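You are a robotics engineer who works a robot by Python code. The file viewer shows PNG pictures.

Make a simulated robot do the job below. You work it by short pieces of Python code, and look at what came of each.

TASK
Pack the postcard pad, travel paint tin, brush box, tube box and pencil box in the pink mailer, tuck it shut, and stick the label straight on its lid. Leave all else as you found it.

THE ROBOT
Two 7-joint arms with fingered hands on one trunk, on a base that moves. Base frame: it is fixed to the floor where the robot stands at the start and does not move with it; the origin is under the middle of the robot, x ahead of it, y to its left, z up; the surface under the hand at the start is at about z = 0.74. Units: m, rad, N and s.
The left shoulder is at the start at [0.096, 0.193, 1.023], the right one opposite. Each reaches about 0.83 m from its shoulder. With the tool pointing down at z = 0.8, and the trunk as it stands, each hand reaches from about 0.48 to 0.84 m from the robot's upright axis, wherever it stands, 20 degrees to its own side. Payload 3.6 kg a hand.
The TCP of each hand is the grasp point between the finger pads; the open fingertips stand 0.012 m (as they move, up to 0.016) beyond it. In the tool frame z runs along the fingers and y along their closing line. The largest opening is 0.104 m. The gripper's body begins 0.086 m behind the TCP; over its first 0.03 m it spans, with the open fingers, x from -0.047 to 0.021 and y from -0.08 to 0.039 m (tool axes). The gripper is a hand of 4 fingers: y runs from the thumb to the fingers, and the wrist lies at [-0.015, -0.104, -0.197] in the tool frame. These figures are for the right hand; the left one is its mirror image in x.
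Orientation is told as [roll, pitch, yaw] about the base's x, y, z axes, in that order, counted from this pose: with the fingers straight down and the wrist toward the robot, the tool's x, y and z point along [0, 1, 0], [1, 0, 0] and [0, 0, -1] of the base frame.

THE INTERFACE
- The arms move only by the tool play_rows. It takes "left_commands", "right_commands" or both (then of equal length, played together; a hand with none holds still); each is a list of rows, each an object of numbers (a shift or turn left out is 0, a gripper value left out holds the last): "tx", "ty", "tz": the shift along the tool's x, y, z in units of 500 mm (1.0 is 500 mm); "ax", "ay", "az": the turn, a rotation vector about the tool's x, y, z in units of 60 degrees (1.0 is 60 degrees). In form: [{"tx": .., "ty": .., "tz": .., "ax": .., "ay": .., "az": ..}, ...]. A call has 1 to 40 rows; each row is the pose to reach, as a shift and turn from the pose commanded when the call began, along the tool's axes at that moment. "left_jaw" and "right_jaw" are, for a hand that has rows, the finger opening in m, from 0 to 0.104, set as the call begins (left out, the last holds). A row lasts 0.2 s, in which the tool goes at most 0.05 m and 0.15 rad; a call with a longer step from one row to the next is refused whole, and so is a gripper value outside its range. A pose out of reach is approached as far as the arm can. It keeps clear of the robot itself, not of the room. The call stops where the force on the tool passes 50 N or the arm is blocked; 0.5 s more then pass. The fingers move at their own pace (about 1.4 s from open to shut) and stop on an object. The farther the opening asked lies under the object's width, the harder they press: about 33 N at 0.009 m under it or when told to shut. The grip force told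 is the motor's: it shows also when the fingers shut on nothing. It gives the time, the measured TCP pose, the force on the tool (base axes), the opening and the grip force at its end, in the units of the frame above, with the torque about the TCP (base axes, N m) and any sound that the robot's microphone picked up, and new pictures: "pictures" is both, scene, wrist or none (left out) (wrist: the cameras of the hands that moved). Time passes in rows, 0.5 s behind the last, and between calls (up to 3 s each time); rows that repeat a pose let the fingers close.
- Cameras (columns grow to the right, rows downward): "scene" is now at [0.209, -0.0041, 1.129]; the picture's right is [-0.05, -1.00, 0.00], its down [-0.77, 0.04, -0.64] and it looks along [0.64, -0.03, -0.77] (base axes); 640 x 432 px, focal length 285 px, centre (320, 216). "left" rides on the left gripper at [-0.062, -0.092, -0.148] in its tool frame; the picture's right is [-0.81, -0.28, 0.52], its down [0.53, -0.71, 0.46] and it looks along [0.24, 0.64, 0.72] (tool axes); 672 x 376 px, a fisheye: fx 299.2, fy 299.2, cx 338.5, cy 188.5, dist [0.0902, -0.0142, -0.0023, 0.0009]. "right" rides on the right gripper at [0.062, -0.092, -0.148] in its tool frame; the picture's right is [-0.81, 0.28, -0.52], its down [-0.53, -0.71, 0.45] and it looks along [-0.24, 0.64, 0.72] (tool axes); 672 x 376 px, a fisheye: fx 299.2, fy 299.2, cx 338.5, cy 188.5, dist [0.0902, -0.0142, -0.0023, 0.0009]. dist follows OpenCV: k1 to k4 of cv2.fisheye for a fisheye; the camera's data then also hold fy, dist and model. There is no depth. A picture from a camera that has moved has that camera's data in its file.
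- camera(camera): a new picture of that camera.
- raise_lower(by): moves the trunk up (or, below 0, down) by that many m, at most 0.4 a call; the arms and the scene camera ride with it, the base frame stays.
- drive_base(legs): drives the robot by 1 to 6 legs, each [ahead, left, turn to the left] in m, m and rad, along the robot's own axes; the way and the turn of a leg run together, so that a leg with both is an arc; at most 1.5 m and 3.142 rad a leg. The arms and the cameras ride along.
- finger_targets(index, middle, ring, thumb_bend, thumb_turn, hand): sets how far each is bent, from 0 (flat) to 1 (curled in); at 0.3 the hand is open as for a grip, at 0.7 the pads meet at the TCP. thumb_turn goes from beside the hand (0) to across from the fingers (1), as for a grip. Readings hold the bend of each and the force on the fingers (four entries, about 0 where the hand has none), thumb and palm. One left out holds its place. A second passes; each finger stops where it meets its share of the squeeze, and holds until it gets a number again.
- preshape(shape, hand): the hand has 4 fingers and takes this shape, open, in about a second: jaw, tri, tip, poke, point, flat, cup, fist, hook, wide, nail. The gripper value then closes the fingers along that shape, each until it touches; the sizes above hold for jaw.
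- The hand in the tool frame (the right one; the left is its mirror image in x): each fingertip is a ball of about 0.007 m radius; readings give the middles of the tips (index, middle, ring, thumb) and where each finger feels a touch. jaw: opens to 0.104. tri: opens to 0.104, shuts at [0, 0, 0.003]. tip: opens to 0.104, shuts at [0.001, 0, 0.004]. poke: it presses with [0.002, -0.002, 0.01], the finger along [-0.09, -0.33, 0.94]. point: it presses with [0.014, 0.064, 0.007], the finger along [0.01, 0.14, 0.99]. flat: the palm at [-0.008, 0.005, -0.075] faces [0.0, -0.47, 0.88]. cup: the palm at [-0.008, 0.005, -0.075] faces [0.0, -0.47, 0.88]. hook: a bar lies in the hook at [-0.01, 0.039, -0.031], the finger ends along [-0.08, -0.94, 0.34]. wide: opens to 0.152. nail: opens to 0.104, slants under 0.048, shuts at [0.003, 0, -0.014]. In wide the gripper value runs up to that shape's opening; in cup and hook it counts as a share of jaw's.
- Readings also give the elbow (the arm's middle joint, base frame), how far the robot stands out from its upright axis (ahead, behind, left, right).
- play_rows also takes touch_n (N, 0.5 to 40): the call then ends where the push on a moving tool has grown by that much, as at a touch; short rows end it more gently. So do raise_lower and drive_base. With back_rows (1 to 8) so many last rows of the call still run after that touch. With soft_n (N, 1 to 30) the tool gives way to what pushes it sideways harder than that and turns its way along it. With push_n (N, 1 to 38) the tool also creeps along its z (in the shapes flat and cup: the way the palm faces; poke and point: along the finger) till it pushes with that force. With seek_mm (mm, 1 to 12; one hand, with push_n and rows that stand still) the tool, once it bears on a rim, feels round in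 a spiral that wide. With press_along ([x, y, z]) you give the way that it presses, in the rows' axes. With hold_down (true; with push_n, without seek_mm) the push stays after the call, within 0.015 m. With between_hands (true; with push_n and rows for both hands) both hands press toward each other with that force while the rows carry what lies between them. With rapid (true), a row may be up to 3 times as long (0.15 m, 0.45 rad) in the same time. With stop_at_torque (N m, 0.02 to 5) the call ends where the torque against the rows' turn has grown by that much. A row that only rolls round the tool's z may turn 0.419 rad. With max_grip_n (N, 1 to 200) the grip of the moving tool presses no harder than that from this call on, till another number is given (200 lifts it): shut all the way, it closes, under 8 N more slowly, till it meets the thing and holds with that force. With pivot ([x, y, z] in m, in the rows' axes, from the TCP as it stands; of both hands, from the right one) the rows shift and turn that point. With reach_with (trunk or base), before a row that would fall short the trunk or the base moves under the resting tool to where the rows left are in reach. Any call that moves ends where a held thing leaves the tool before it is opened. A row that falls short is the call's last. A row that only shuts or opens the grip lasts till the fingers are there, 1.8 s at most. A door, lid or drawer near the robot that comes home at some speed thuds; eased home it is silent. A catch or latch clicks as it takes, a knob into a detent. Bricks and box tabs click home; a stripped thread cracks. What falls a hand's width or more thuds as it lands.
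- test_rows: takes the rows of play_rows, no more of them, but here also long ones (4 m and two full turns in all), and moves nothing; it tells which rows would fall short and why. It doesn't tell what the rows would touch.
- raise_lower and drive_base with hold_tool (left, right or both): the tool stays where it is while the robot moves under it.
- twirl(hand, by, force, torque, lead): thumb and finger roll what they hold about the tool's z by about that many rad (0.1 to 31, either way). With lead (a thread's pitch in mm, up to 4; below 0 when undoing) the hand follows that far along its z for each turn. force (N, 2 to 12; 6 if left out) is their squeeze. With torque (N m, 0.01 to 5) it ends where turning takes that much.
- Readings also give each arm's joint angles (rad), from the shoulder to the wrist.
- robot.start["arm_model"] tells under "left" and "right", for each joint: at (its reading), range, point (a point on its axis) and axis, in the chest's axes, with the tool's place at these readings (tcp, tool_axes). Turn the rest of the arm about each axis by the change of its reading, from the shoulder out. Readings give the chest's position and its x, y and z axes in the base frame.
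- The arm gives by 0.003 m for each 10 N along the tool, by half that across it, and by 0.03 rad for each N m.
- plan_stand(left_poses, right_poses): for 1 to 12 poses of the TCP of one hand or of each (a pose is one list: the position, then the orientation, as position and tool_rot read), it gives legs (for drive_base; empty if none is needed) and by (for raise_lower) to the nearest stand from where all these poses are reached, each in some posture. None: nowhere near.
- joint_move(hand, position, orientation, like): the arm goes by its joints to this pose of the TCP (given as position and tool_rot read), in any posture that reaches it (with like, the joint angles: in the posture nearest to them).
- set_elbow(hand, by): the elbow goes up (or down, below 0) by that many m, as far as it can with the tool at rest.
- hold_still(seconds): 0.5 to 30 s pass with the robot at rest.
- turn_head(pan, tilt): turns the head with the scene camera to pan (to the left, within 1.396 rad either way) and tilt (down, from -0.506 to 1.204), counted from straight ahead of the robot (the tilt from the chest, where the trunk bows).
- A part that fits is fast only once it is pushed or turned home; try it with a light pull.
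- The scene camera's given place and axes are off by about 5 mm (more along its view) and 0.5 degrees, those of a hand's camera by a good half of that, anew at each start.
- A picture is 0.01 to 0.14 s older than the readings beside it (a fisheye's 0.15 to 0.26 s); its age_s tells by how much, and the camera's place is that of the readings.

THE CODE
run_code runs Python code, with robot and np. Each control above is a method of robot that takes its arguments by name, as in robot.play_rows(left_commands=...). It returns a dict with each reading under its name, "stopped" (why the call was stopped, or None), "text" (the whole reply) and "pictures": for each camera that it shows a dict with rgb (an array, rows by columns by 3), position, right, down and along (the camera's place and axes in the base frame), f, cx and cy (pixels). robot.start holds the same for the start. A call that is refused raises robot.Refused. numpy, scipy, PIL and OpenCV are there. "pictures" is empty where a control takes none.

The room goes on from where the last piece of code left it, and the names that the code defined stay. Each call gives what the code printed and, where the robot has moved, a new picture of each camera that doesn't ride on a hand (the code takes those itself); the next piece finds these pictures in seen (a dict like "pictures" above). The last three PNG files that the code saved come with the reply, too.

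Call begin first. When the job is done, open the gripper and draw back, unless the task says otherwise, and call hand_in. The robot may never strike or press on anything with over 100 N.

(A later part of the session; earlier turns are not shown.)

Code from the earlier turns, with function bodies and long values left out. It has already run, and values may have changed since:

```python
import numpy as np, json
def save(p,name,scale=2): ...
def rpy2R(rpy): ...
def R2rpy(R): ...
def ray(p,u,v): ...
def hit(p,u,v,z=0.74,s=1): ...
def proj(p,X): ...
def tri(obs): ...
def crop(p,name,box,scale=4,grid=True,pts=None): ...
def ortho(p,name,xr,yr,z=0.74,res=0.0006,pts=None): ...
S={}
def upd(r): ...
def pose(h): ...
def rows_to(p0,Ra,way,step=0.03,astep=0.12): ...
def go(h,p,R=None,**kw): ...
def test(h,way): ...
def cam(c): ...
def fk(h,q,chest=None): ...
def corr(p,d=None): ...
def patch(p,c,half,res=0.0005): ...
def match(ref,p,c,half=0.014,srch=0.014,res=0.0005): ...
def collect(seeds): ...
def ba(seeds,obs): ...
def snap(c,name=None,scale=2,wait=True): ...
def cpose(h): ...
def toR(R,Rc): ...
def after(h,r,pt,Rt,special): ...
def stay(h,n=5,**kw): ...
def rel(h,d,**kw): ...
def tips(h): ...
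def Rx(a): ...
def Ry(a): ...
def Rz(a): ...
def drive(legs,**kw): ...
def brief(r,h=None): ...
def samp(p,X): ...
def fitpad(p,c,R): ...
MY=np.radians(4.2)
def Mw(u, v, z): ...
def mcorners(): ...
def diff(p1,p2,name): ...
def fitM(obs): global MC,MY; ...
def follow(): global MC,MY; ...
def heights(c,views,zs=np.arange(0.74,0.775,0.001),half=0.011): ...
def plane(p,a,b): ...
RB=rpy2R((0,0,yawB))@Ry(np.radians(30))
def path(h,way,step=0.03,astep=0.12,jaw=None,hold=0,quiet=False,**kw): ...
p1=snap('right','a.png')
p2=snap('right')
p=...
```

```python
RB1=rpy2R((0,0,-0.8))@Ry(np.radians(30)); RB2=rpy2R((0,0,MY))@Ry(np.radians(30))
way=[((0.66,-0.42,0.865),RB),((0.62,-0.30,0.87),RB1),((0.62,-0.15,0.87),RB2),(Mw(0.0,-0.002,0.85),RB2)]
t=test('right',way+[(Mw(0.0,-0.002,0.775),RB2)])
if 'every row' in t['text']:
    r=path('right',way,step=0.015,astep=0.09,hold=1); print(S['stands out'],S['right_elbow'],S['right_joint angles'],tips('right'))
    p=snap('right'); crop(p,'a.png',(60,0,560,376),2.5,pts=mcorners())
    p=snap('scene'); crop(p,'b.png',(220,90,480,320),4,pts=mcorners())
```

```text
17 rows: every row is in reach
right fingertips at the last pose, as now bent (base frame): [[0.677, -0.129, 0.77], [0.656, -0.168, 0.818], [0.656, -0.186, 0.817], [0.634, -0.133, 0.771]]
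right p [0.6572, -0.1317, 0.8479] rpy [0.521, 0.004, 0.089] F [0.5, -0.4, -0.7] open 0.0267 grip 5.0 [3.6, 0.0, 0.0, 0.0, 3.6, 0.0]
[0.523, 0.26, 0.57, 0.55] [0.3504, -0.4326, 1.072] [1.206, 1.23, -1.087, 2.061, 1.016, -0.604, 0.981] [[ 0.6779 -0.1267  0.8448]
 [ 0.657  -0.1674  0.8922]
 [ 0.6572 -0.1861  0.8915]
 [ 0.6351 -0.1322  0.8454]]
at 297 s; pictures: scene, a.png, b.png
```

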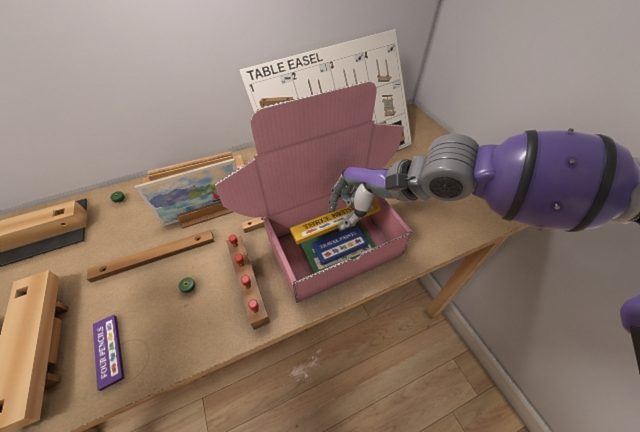

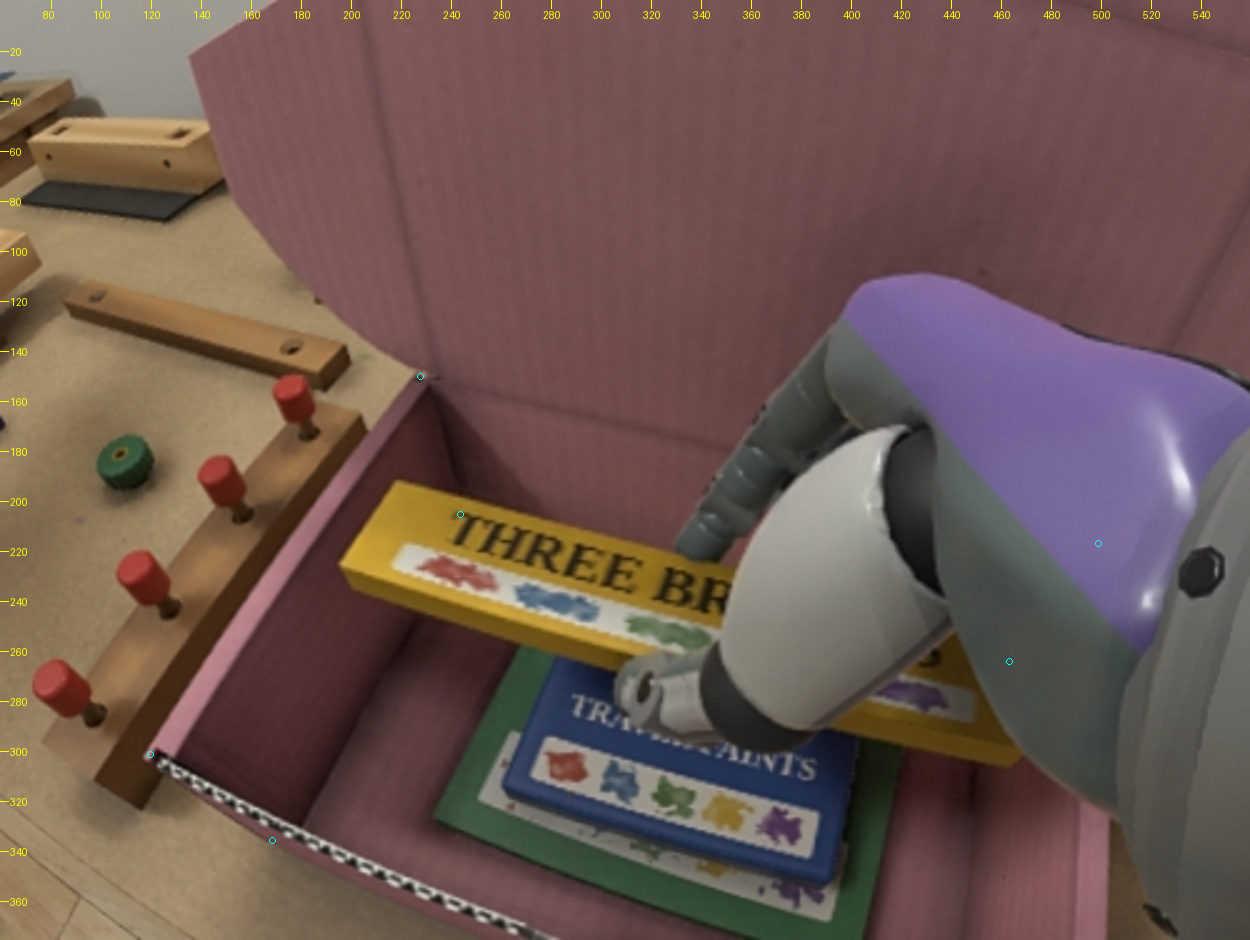

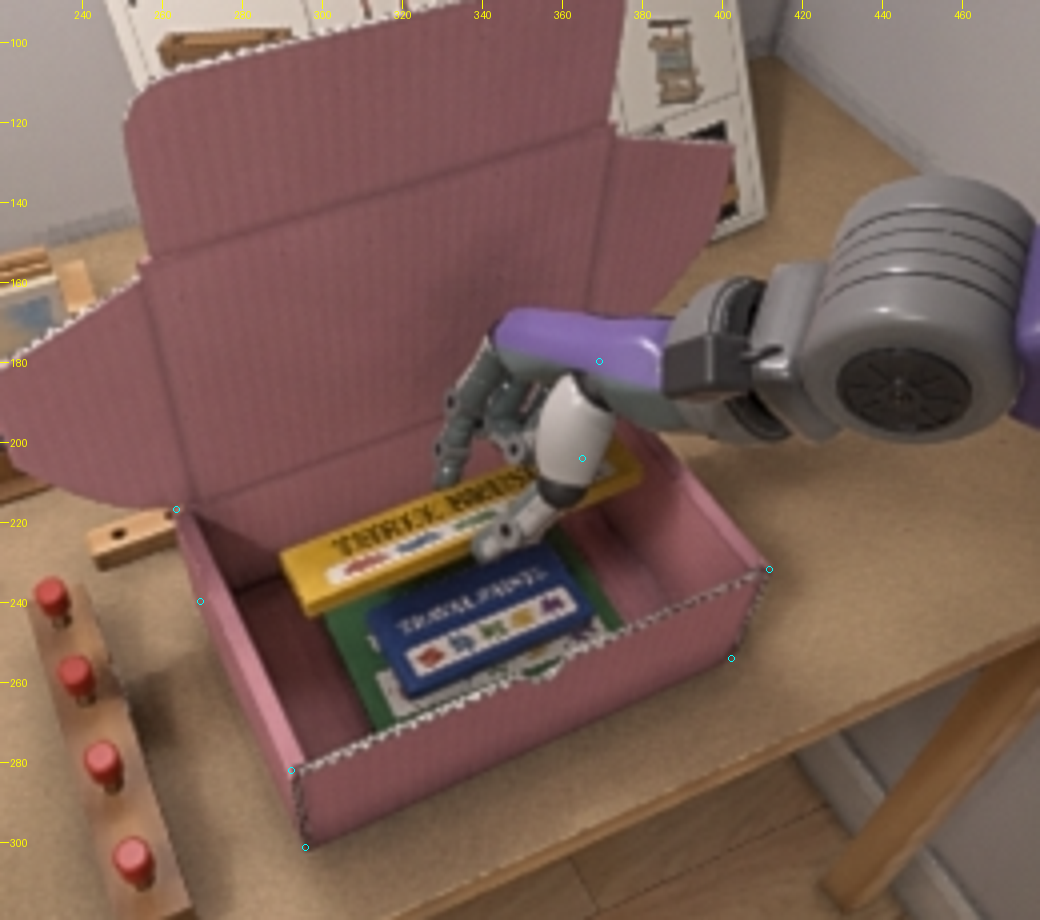

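```python
r=go('right',Mw(0.0,-0.002,0.79),RB2,step=0.005,touch_n=2.5)
if not r['stopped']: r=go('right',Mw(0.0,-0.002,0.768),RB2,step=0.002,touch_n=2)
print(tips('right'))
if S['right_position'][2]<0.783:
    r=stay('right',6,jaw=0.046)
    r=rel('right',(0,0,0.02),step=0.004,quiet=True)
    r=rel('right',(-0.01,0,0.08),step=0.02)
p=snap('right'); crop(p,'a.png',(60,0,560,376),2.5,pts=mcorners())
```

```text
right p [0.6566, -0.1331, 0.7897] rpy [0.521, 0.002, 0.087] F [-0.3, 0.3, -0.1] open 0.0267 grip 4.5 [3.7, 0.1, 0.1, 0.1, 3.6, 0.0]
right p [0.6569, -0.1308, 0.7785] rpy [0.521, 0.002, 0.087] F [-0.3, -0.3, 1.0] open 0.0267 grip 4.3 [3.8, 0.0, 0.0, 0.0, 3.6, 0.0]
   >> ["stopped in row 8 (right hand): the force on the tool changed by as much as was asked; the commanded pose now lies on the row's line, as far along as the tool got"]
[[ 0.6776 -0.1258  0.7754]
 [ 0.6565 -0.1665  0.8228]
 [ 0.6567 -0.1852  0.8221]
 [ 0.6348 -0.1312  0.7759]]
right p [0.6561, -0.1321, 0.7784] rpy [0.521, 0.002, 0.087] F [-0.2, 0.8, -0.1] open 0.0454 grip 0.1 [0.0, 0.1, 0.0, 0.0, 0.0, 0.0]
right p [0.6448, -0.1319, 0.8762] rpy [0.52, 0.002, 0.087] F [0.5, -0.2, 0.5] open 0.0454 grip 0.0 [0.0, 0.1, 0.0, 0.1, 0.0, 0.0]
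at 308 s; pictures: scene, a.png
```

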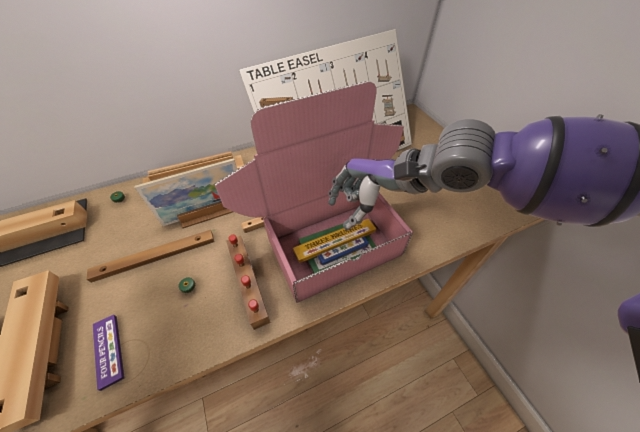

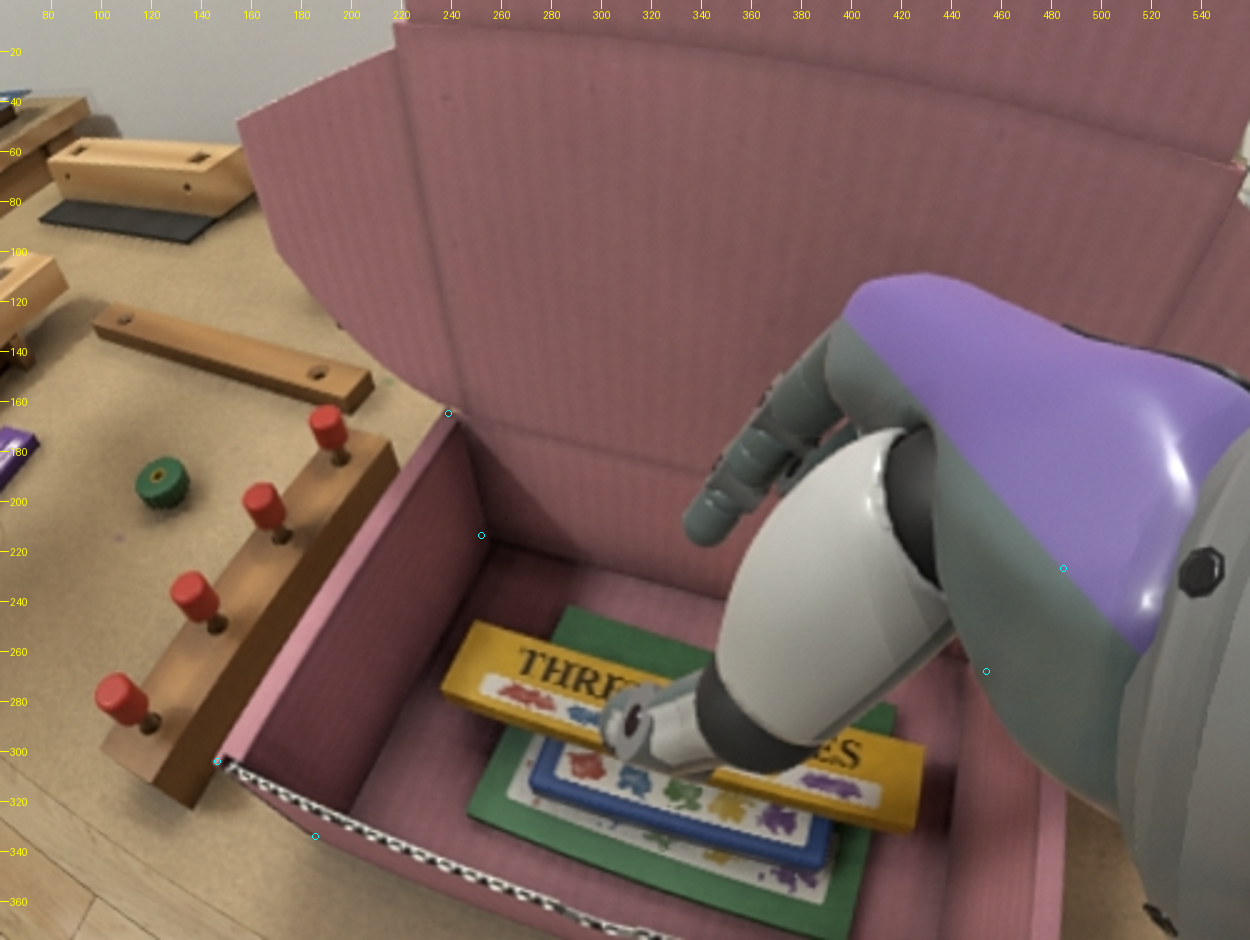

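```python
r=path('right',[((0.62,-0.2,0.89),(0.2,0,-0.2)),((0.64,-0.40,0.89),(0,0,-1.0)),((0.70,-0.44,0.87),(0,0,-1.55))],step=0.025,hold=1); print(S['stands out'],S['right_elbow'],S['right_joint angles'])
r=robot.preshape(shape='tri',hand='right'); upd(r)
r=drive([[0.055,-0.07,0]])
TB=np.array([0.769,-0.571]); RT=rpy2R((0,0,np.radians(-89.3)))
t=test('right',[((TB[0],TB[1],0.80),RT),((TB[0],TB[1],0.745),RT)])
r=go('right',(TB[0],TB[1]+0.002,0.82),RT,step=0.01,jaw=0.07,touch_n=4)
r=go('right',(TB[0],TB[1]+0.001,0.775),RT,step=0.005,touch_n=3,hold=1); print(tips('right'),S['stands out'],S['robot x, y, heading'])
p=snap('right','a.png'); ortho(p,'b.png',(0.68,0.88),(-0.68,-0.48),z=0.750,res=0.0004,pts=tips('right')[[0,1,3]])
```

```text
right p [0.6997, -0.4405, 0.8698] rpy [-0.002, 0.005, -1.551] F [0.0, -1.2, 0.7] open 0.0454 grip 0.1 [0.0, 0.0, 0.0, 0.0, 0.0, 0.0]
[0.593, 0.26, 0.57, 0.536] [0.4019, -0.4127, 1.0697] [1.408, 1.059, -0.923, 1.517, 0.644, -1.789, 1.822]
left p [0.6116, 0.2971, 0.984] rpy [-0.001, 0.0, -0.203] F [-0.1, 0.0, -0.3] open 0.0304 grip 0.0 [0.0, 0.0, 0.0, 0.1, 0.0, 0.0]
right p [0.7517, -0.5089, 0.8699] rpy [0.001, 0.004, -1.549] F [0.2, -0.2, 0.2] open 0.0968 grip 0.1 [0.0, 0.1, 0.1, 0.0, 0.0, 0.0]
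base [0.2319, -0.0306, 0.004] [0.593, 0.26, 0.569, 0.561]
4 rows: every row is in reach
right fingertips at the last pose, as now bent (base frame): [[0.778, -0.629, 0.742], [0.761, -0.63, 0.741], [0.744, -0.564, 0.801], [0.77, -0.511, 0.744]]
right p [0.771, -0.5687, 0.8196] rpy [-0.001, 0.004, -1.56] F [0.4, -0.5, -0.6] open 0.0712 grip 0.0 [0.1, 0.0, 0.0, 0.1, 0.0, 0.1]
right p [0.7688, -0.571, 0.7747] rpy [-0.001, 0.004, -1.56] F [-0.1, 0.3, -0.2] open 0.0712 grip 0.1 [0.0, 0.0, 0.0, 0.1, 0.1, 0.0]
[[ 0.7765 -0.6133  0.7707]
 [ 0.7601 -0.6125  0.7707]
 [ 0.7431 -0.5644  0.8304]
 [ 0.7681 -0.5279  0.7722]] [0.611, 0.26, 0.57, 0.617] [0.2321, -0.0308, 0.004]
at 321 s; pictures: scene, a.png, b.png
```

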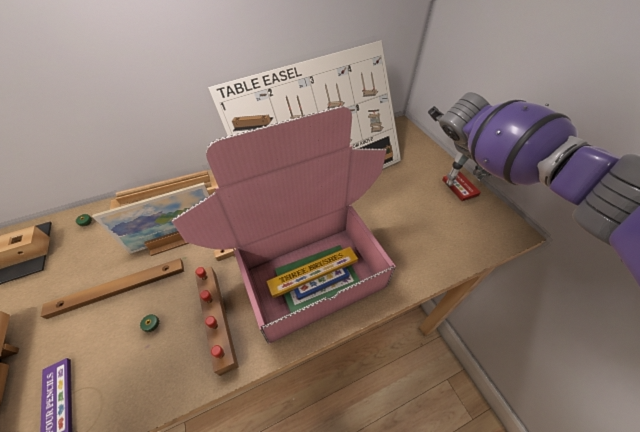

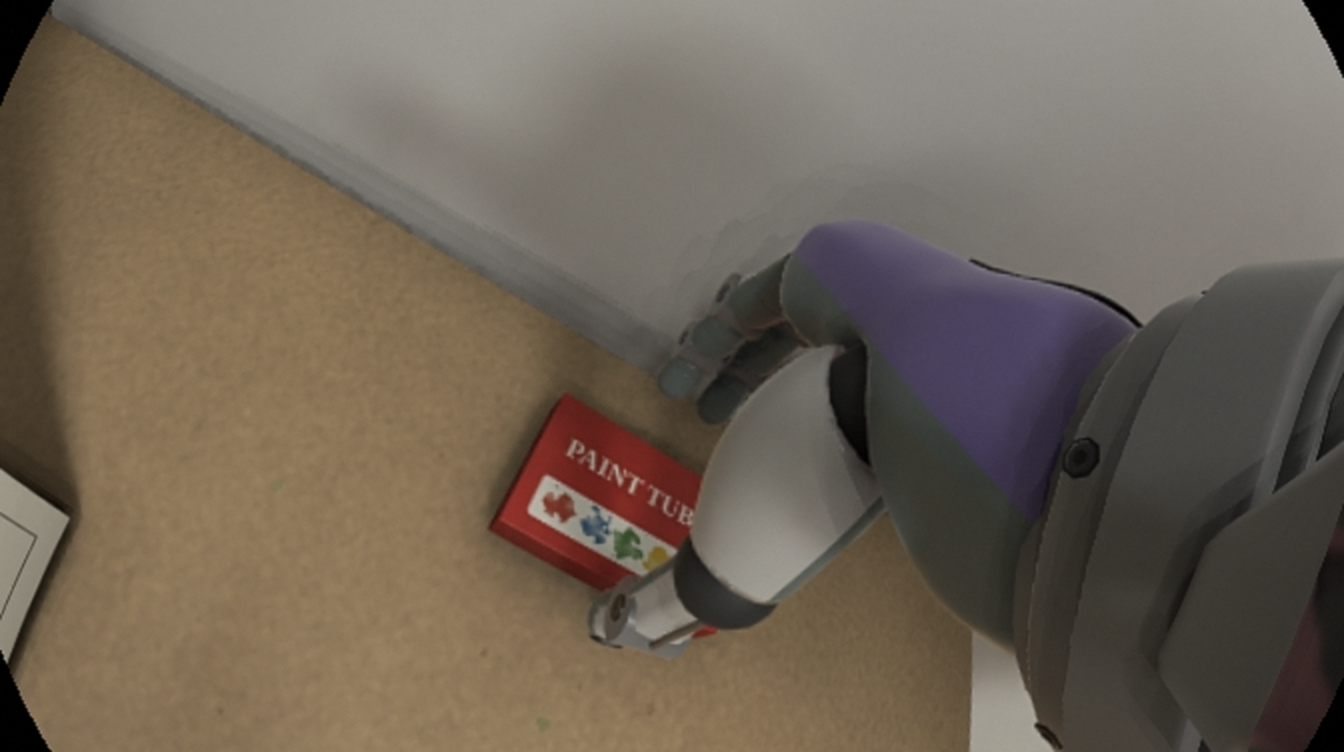

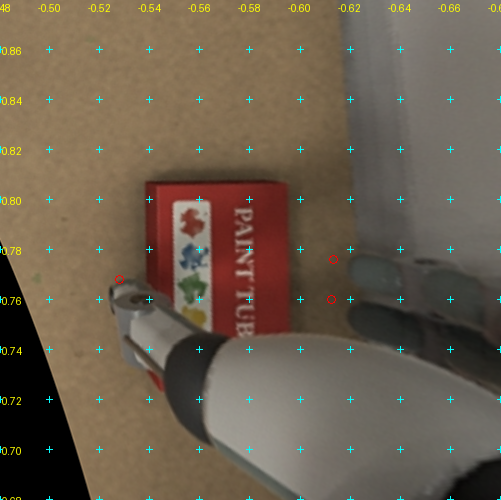

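```python
r=go('right',(0.7665,-0.568,0.742),RT,step=0.002,touch_n=2.5,jaw=0.066); print(tips('right'))
r=stay('right',9,jaw=0.03,max_grip_n=12,push_n=2); print(tips('right'))
r=rel('right',(0,0.01,0.02),step=0.004,hold=1); print(tips('right'))
p1=snap('right','a.png'); brief(robot.hold_still(seconds=1.0),'right'); p2=snap('right'); diff(p1,p2,'b.png')
```

```text
right p [0.7679, -0.5686, 0.7508] rpy [-0.004, -0.004, -1.558] F [-0.5, -0.5, -0.2] open 0.0669 grip 0.1 [0.1, 0.2, 0.0, 0.1, 0.2, 0.1]
   >> ["stopped in row 14 (right hand): the force on the tool changed by as much as was asked; the commanded pose now lies on the row's line, as far along as the tool got"]
[[ 0.778  -0.6088  0.7469]
 [ 0.7598 -0.6085  0.7475]
 [ 0.7436 -0.5622  0.8054]
 [ 0.7679 -0.5271  0.7473]]
right p [0.7682, -0.5685, 0.751] rpy [-0.004, -0.006, -1.558] F [0.2, -0.4, 2.3] open 0.045 grip 12.2 [7.6, 6.1, 0.1, 0.0, 13.1, 0.0]
[[ 0.7776 -0.5975  0.7475]
 [ 0.7585 -0.5972  0.7467]
 [ 0.744  -0.5636  0.8163]
 [ 0.7678 -0.5353  0.7475]]
right p [0.7673, -0.5578, 0.7717] rpy [-0.004, -0.004, -1.558] F [0.0, 0.2, -1.0] open 0.0447 grip 12.1 [5.9, 6.1, 0.0, 0.0, 12.0, 0.1]
[[ 0.7767 -0.5868  0.7682]
 [ 0.7576 -0.5864  0.7674]
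 [ 0.7431 -0.553   0.837 ]
 [ 0.7669 -0.5246  0.7683]]
right p [0.7674, -0.5578, 0.7714] rpy [-0.004, -0.004, -1.558] F [-0.1, 0.3, -0.9] open 0.0447 grip 11.7 [6.0, 6.0, 0.0, 0.0, 11.9, 0.1]
at 331 s; pictures: scene, a.png, b.png
```

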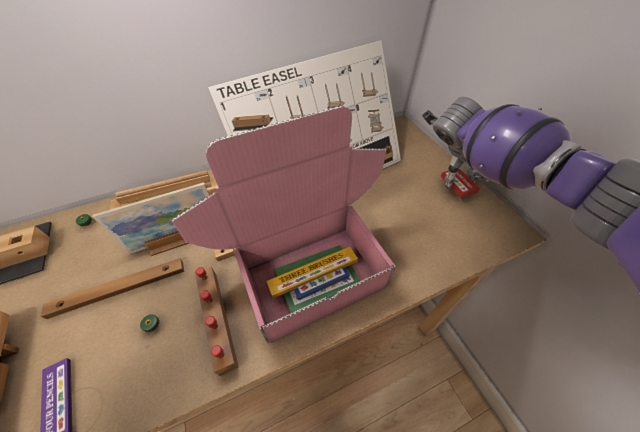

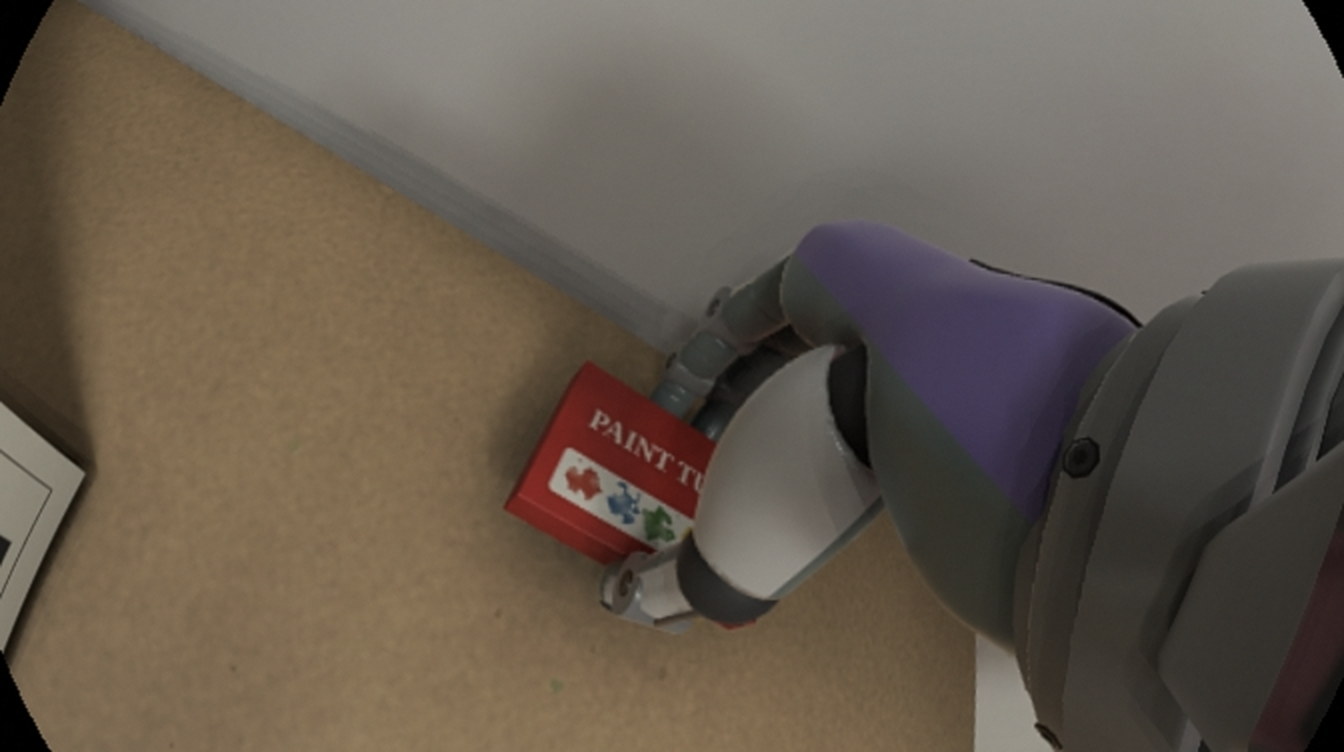

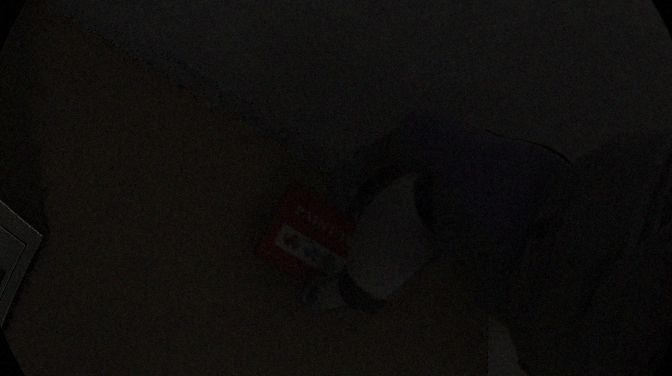

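```python
r=path('right',[((0.75,-0.52,0.82),RT)],step=0.02,quiet=True)
r=drive([[-0.05,0.09,0]])
RM=rpy2R((0,0,MY))
way=[((0.66,-0.40,0.87),RT),((0.62,-0.29,0.87),(0,0,-0.7)),((0.62,-0.15,0.87),RM),(Mw(0.0,0.0,0.85),RM),(Mw(0.0,0.0,0.81),RM)]
r=path('right',way,step=0.02,astep=0.1,hold=1); print(S['stands out'],tips('right'))
p=snap('right'); crop(p,'a.png',(60,0,560,376),2.5,pts=mcorners())
ortho(p,'b.png',(0.56,0.76),(-0.27,0.02),z=0.773,res=0.0004,pts=[Mw(0,0,0),Mw(0,0.09,0),Mw(0,-0.09,0)])
```

```text
left p [0.5607, 0.3873, 0.9827] rpy [-0.001, -0.002, -0.201] F [-0.3, 0.0, 0.6] open 0.0304 grip 0.0 [0.0, 0.0, 0.0, 0.0, 0.1, 0.0]
right p [0.7007, -0.4312, 0.8212] rpy [0.003, 0.005, -1.557] F [0.7, 1.0, -0.2] open 0.0455 grip 12.2 [6.6, 5.6, 0.1, 0.0, 12.2, 0.0]
base [0.1866, 0.0572, 0.002] [0.591, 0.26, 0.57, 0.56]
right p [0.6573, -0.1303, 0.8073] rpy [0.0, 0.001, 0.083] F [0.1, 0.2, -0.2] open 0.0445 grip 12.0 [6.5, 5.6, 0.0, 0.0, 12.1, 0.0]
[0.535, 0.26, 0.57, 0.52] [[ 0.6841 -0.1171  0.8032]
 [ 0.6862 -0.137   0.8032]
 [ 0.6553 -0.1556  0.874 ]
 [ 0.6232 -0.1331  0.8048]]
at 340 s; pictures: scene, a.png, b.png
```

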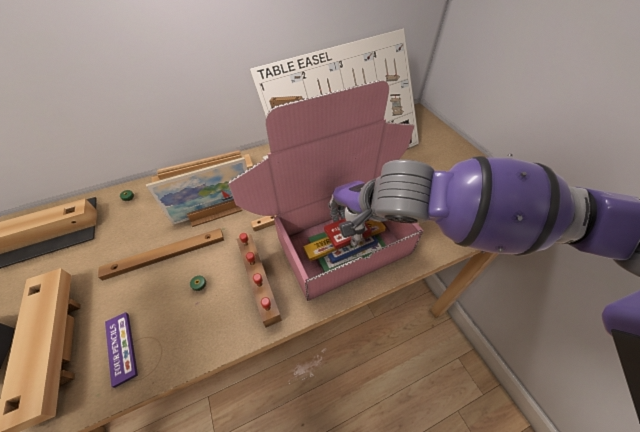

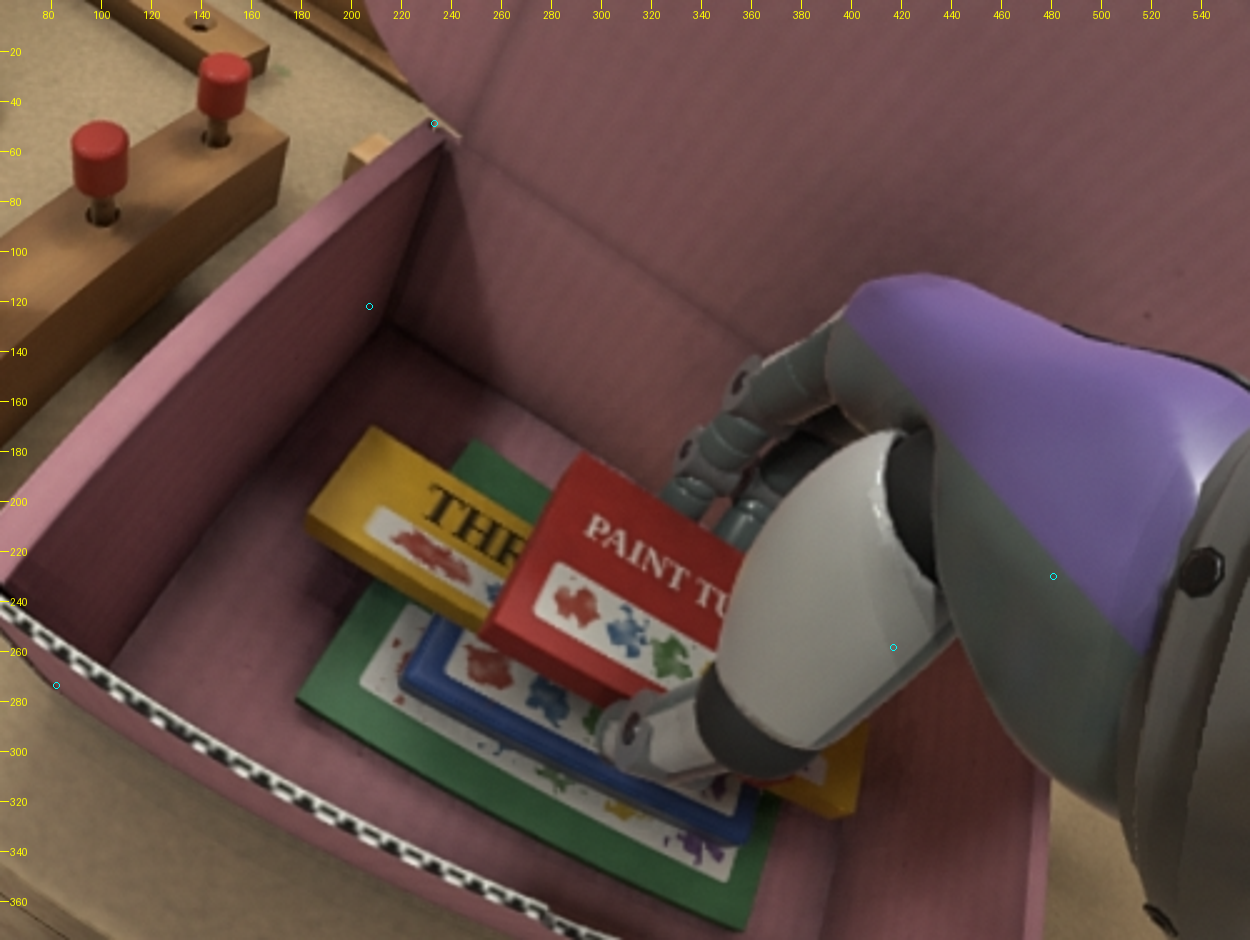

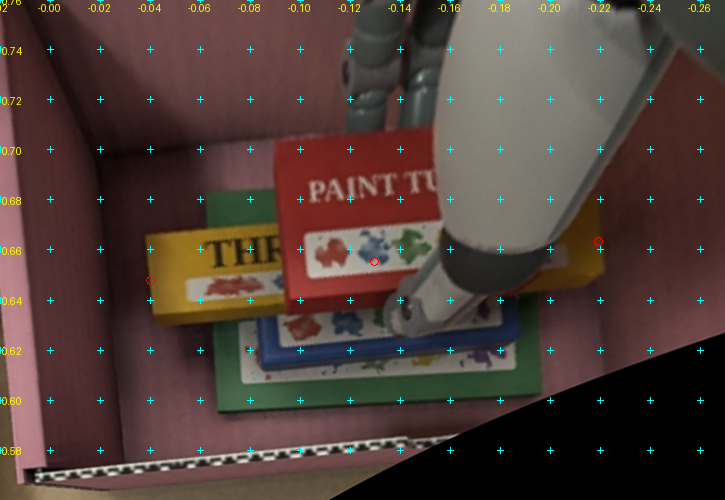

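```python
r=go('right',Mw(0.003,0.0,0.778),RM,step=0.002,touch_n=2); print(tips('right'))
if S['right_position'][2]<0.795:
    r=stay('right',6,jaw=0.066)
    r=rel('right',(0,0,0.02),step=0.004,quiet=True)
    r=rel('right',(-0.015,0,0.08),step=0.02)
p=snap('right'); crop(p,'a.png',(60,0,560,376),2.5,pts=mcorners())
p=snap('scene'); ortho(p,'b.png',(0.5,0.76),(0.12,0.40),z=0.7464,res=0.0004)
```

```text
right p [0.6561, -0.131, 0.7876] rpy [0.0, 0.003, 0.083] F [0.5, -0.4, -0.2] open 0.0454 grip 12.2 [6.2, 6.0, 0.0, 0.1, 12.4, 0.0]
   >> ["stopped in row 13 (right hand): the force on the tool changed by as much as was asked; the commanded pose now lies on the row's line, as far along as the tool got"]
[[ 0.6835 -0.1211  0.7831]
 [ 0.6849 -0.1377  0.7834]
 [ 0.6542 -0.1562  0.8543]
 [ 0.622  -0.1338  0.7852]]
right p [0.6562, -0.1311, 0.7876] rpy [0.0, 0.001, 0.083] F [-0.2, -0.1, 0.1] open 0.0665 grip 0.0 [0.0, 0.0, 0.1, 0.0, 0.1, 0.0]
right p [0.6421, -0.1313, 0.8871] rpy [0.0, 0.0, 0.083] F [-0.8, -0.3, -0.6] open 0.0669 grip 0.1 [0.0, 0.1, 0.0, 0.0, 0.0, 0.0]
at 349 s; pictures: scene, a.png, b.png
```

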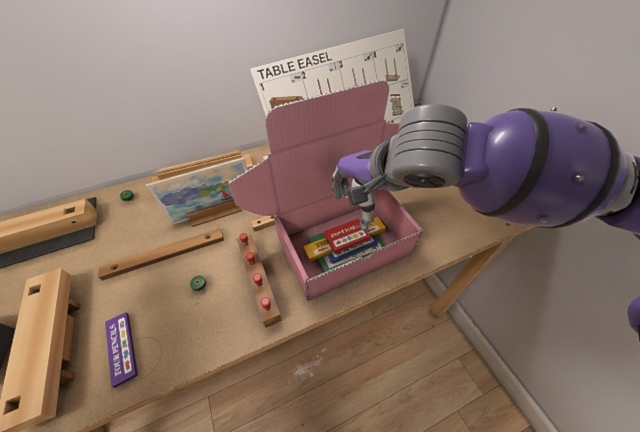

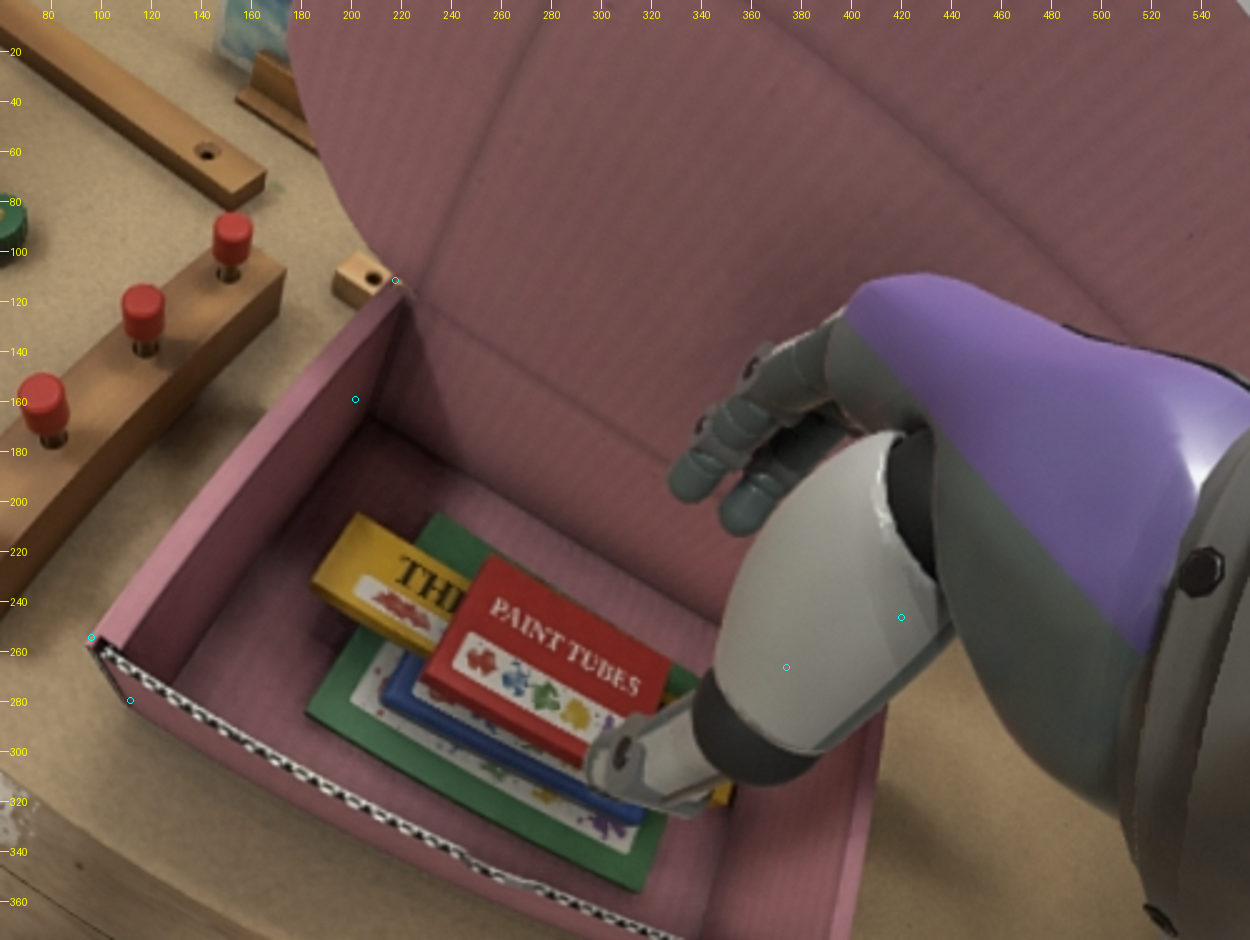

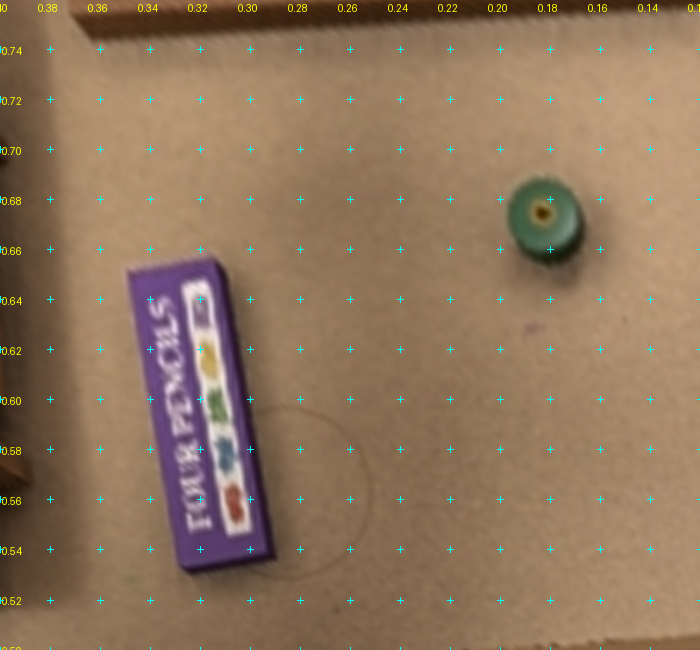

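```python
r=go('left',(0.55,0.58,1.02),(0,0,0.2),step=0.03)
r=go('right',(0.60,-0.11,0.90),None,step=0.02,quiet=True)
r=drive([[0,0.08,0]])
PN=np.array([0.595,0.3205]); RP=rpy2R((0,0,np.radians(100.3)))
way=[((0.60,0.15,0.89),(0,0,0.9)),((PN[0],PN[1],0.84),RP),((PN[0],PN[1],0.772),RP)]
t=test('right',way+[((PN[0],PN[1],0.745),RP)])
r=path('right',way,step=0.02,jaw=0.054,hold=2); print(tips('right'))
p=snap('right','a.png'); ortho(p,'b.png',(0.5,0.70),(0.22,0.42),z=0.7464,res=0.0004,pts=tips('right')[[0,1,3]])
```

```text
left p [0.5479, 0.5807, 1.0209] rpy [0.0, 0.001, 0.197] F [0.1, 0.4, -0.3] open 0.0304 grip 0.1 [0.1, 0.1, 0.1, 0.0, 0.1, 0.1]
left p [0.5492, 0.6608, 1.02] rpy [-0.002, 0.001, 0.197] F [0.2, -0.6, -0.9] open 0.0304 grip 0.1 [0.0, 0.1, 0.1, 0.0, 0.0, 0.1]
right p [0.5985, -0.0291, 0.902] rpy [-0.006, 0.002, 0.083] F [-0.1, 0.1, -0.6] open 0.0669 grip 0.0 [0.0, 0.0, 0.1, 0.0, 0.0, 0.0]
base [0.185, 0.1452, 0.005] [0.484, 0.26, 0.584, 0.525]
15 rows: every row is in reach
right fingertips at the last pose, as now bent (base frame): [[0.579, 0.357, 0.742], [0.597, 0.36, 0.742], [0.621, 0.316, 0.801], [0.602, 0.279, 0.742]]
right p [0.5947, 0.3212, 0.7719] rpy [-0.001, -0.003, 1.751] F [0.4, 0.4, -0.2] open 0.0544 grip 0.0 [0.0, 0.0, 0.0, 0.1, 0.1, 0.0]
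[[0.5801 0.3528 0.7682]
 [0.5972 0.3562 0.7673]
 [0.6209 0.3181 0.8283]
 [0.6007 0.2866 0.7689]]
at 359 s; pictures: scene, a.png, b.png
```

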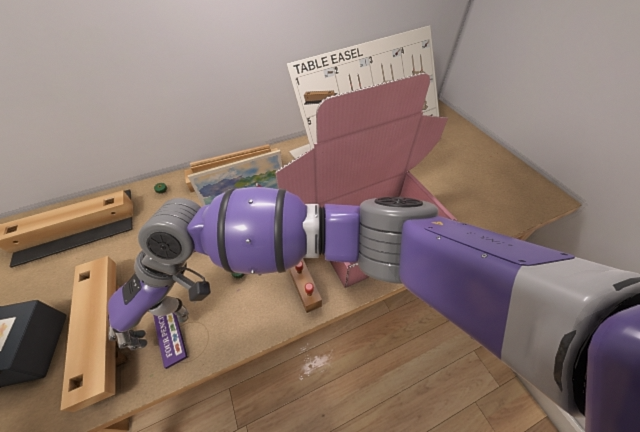

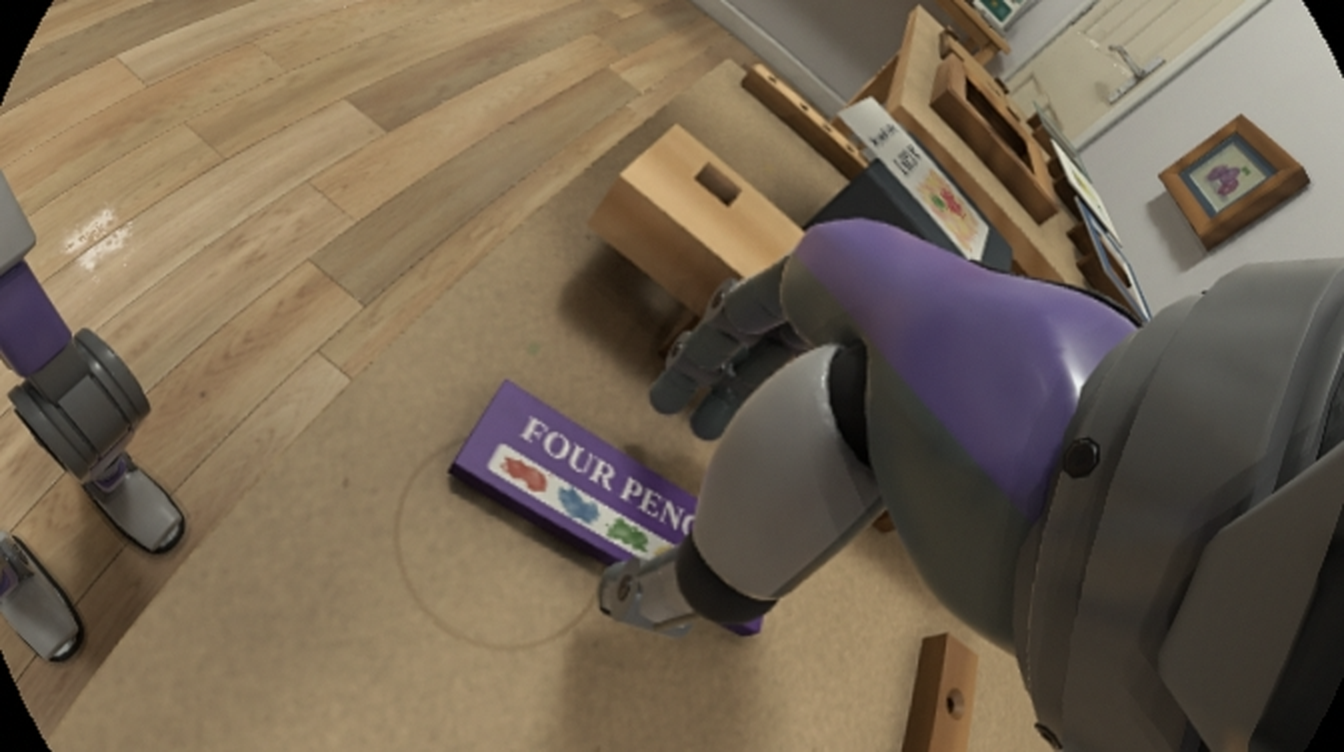

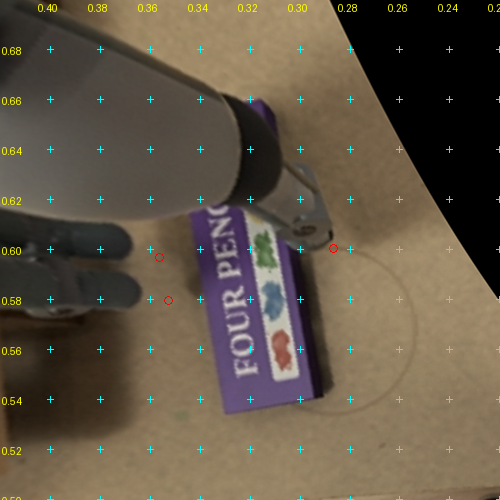

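```python
r=go('right',(0.5965,0.3225,0.742),RP,step=0.002,touch_n=2.5,jaw=0.05); print(tips('right'))
r=stay('right',9,jaw=0.012,max_grip_n=10,push_n=3); print(tips('right'))
r=rel('right',(0,-0.003,0.02),step=0.004,hold=1); print(tips('right'))
p1=snap('right','a.png'); brief(robot.hold_still(seconds=1.5),'right'); p2=snap('right'); diff(p1,p2,'b.png')
```

```text
right p [0.5962, 0.32, 0.7513] rpy [-0.002, -0.002, 1.751] F [1.0, -0.3, 1.0] open 0.0502 grip 0.0 [0.0, 0.1, 0.0, 0.0, 0.6, 0.0]
   >> ["stopped in row 13 (right hand): the force on the tool changed by as much as was asked; the commanded pose now lies on the row's line, as far along as the tool got"]
[[0.5809 0.3489 0.7473]
 [0.5995 0.3529 0.7474]
 [0.6218 0.317  0.8063]
 [0.6024 0.2873 0.7482]]
right p [0.5962, 0.3204, 0.751] rpy [0.0, -0.002, 1.751] F [-0.7, -0.3, 5.2] open 0.0313 grip 9.9 [5.9, 4.5, 0.1, 0.0, 14.2, 0.1]
[[0.5828 0.3408 0.7465]
 [0.6008 0.3438 0.7463]
 [0.6212 0.3202 0.8163]
 [0.6002 0.2953 0.7477]]
right p [0.5959, 0.3167, 0.7703] rpy [0.0, -0.002, 1.751] F [1.1, 0.1, 0.8] open 0.0313 grip 10.4 [5.2, 4.4, 0.1, 0.0, 9.6, 0.0]
[[0.5825 0.3371 0.7658]
 [0.6005 0.3401 0.7656]
 [0.6209 0.3165 0.8356]
 [0.5999 0.2916 0.767 ]]
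right p [0.5957, 0.3168, 0.7702] rpy [0.0, -0.002, 1.751] F [0.6, -0.1, -0.6] open 0.0313 grip 10.5 [5.2, 4.5, 0.0, 0.1, 9.6, 0.1]
at 370 s; pictures: scene, a.png, b.png
```

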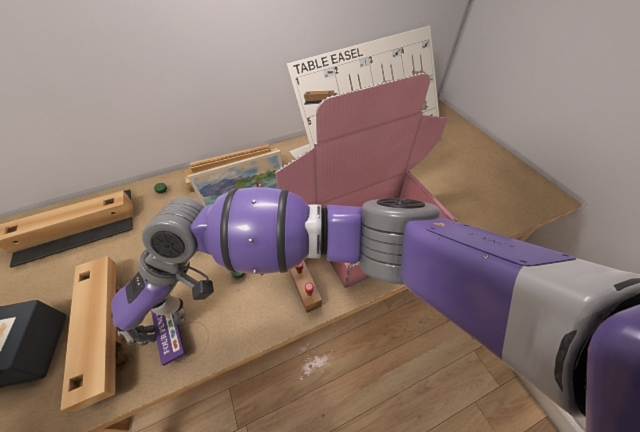

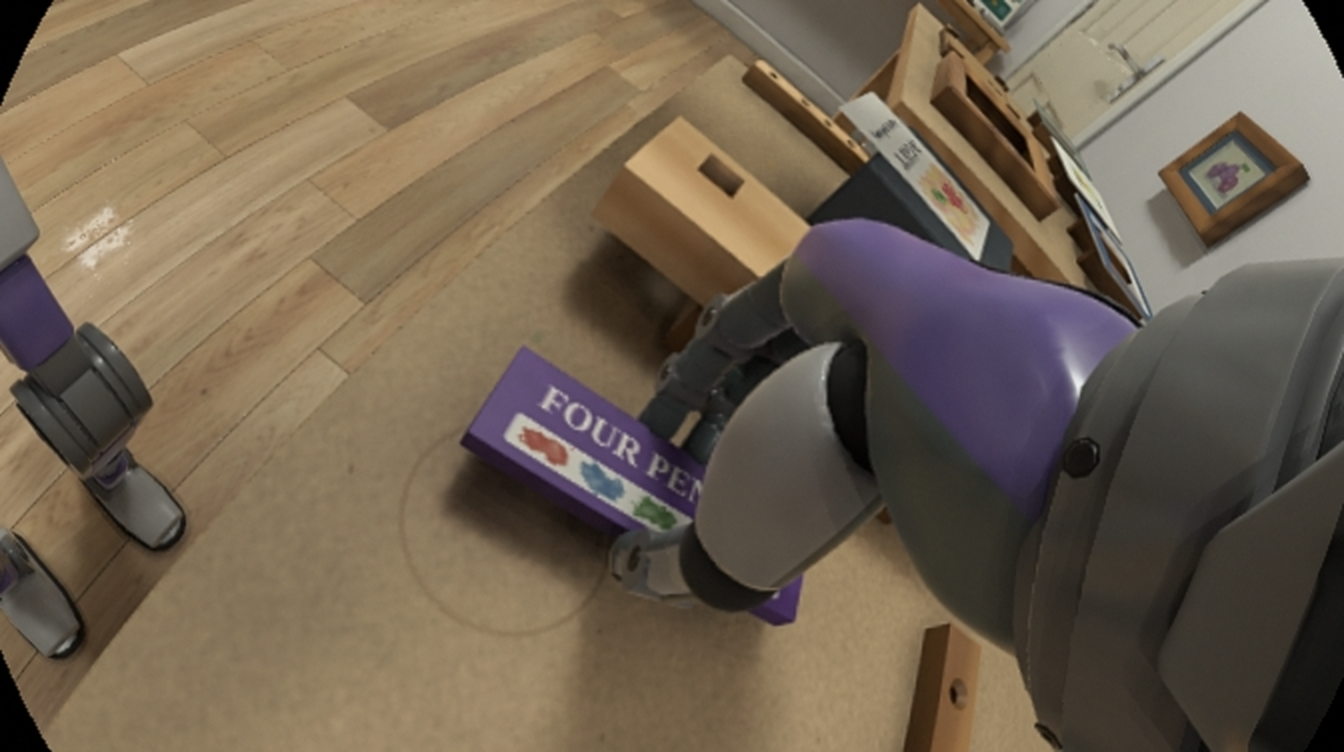

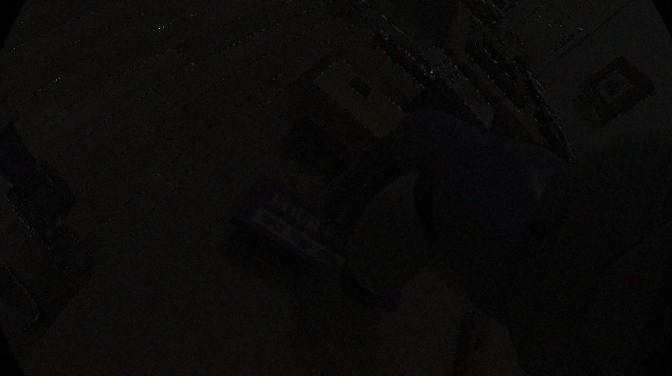

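```python
way=[((0.595,0.30,0.86),RP),((0.60,0.10,0.875),(0,0,0.7)),((0.61,-0.11,0.875),RM),(Mw(0.003,0.0,0.86),RM),(Mw(0.003,0.0,0.82),RM)]
r=path('right',way,step=0.02,astep=0.1,hold=1)
p=snap('right'); crop(p,'a.png',(60,0,560,376),2.5,pts=mcorners())
r=go('right',Mw(0.003,0.0,0.79),RM,step=0.002,touch_n=2); print(tips('right'))
if S['right_position'][2]<0.806:
    r=stay('right',6,jaw=0.052)
    r=rel('right',(0,0,0.02),step=0.004,quiet=True)
    r=path('right',[(Mw(-0.02,0,0.90),RM),((0.60,-0.27,0.93),RM)],step=0.02)
p=snap('right'); crop(p,'b.png',(0,0,460,376),2.5,pts=mcorners())
p=snap('scene'); crop(p,'c.png',(240,50,500,310),4,pts=mcorners())
```

```text
right p [0.6595, -0.1312, 0.8191] rpy [-0.001, 0.004, 0.086] F [0.2, -0.1, -0.1] open 0.0297 grip 9.8 [4.4, 4.5, 0.0, 0.1, 8.9, 0.0]
right p [0.6592, -0.1287, 0.8021] rpy [0.0, 0.004, 0.084] F [0.3, 0.1, 1.0] open 0.0305 grip 10.1 [4.3, 5.1, 0.0, 0.1, 9.6, 0.1]
   >> ["stopped in row 10 (right hand): the force on the tool changed by as much as was asked; the commanded pose now lies on the row's line, as far along as the tool got"]
[[ 0.68   -0.1184  0.7984]
 [ 0.6806 -0.1346  0.7975]
 [ 0.658  -0.1537  0.8679]
 [ 0.6354 -0.1305  0.7997]]
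right p [0.6593, -0.1288, 0.8018] rpy [0.0, 0.006, 0.084] F [0.1, -0.2, -0.4] open 0.0518 grip 0.0 [0.0, 0.0, 0.1, 0.0, 0.1, 0.0]
right p [0.6002, -0.2708, 0.929] rpy [0.0, -0.002, 0.089] F [-0.2, 0.3, -0.6] open 0.0518 grip 0.0 [0.0, 0.0, 0.1, 0.0, 0.0, 0.0]
at 387 s; pictures: scene, a.png, b.png, c.png
```

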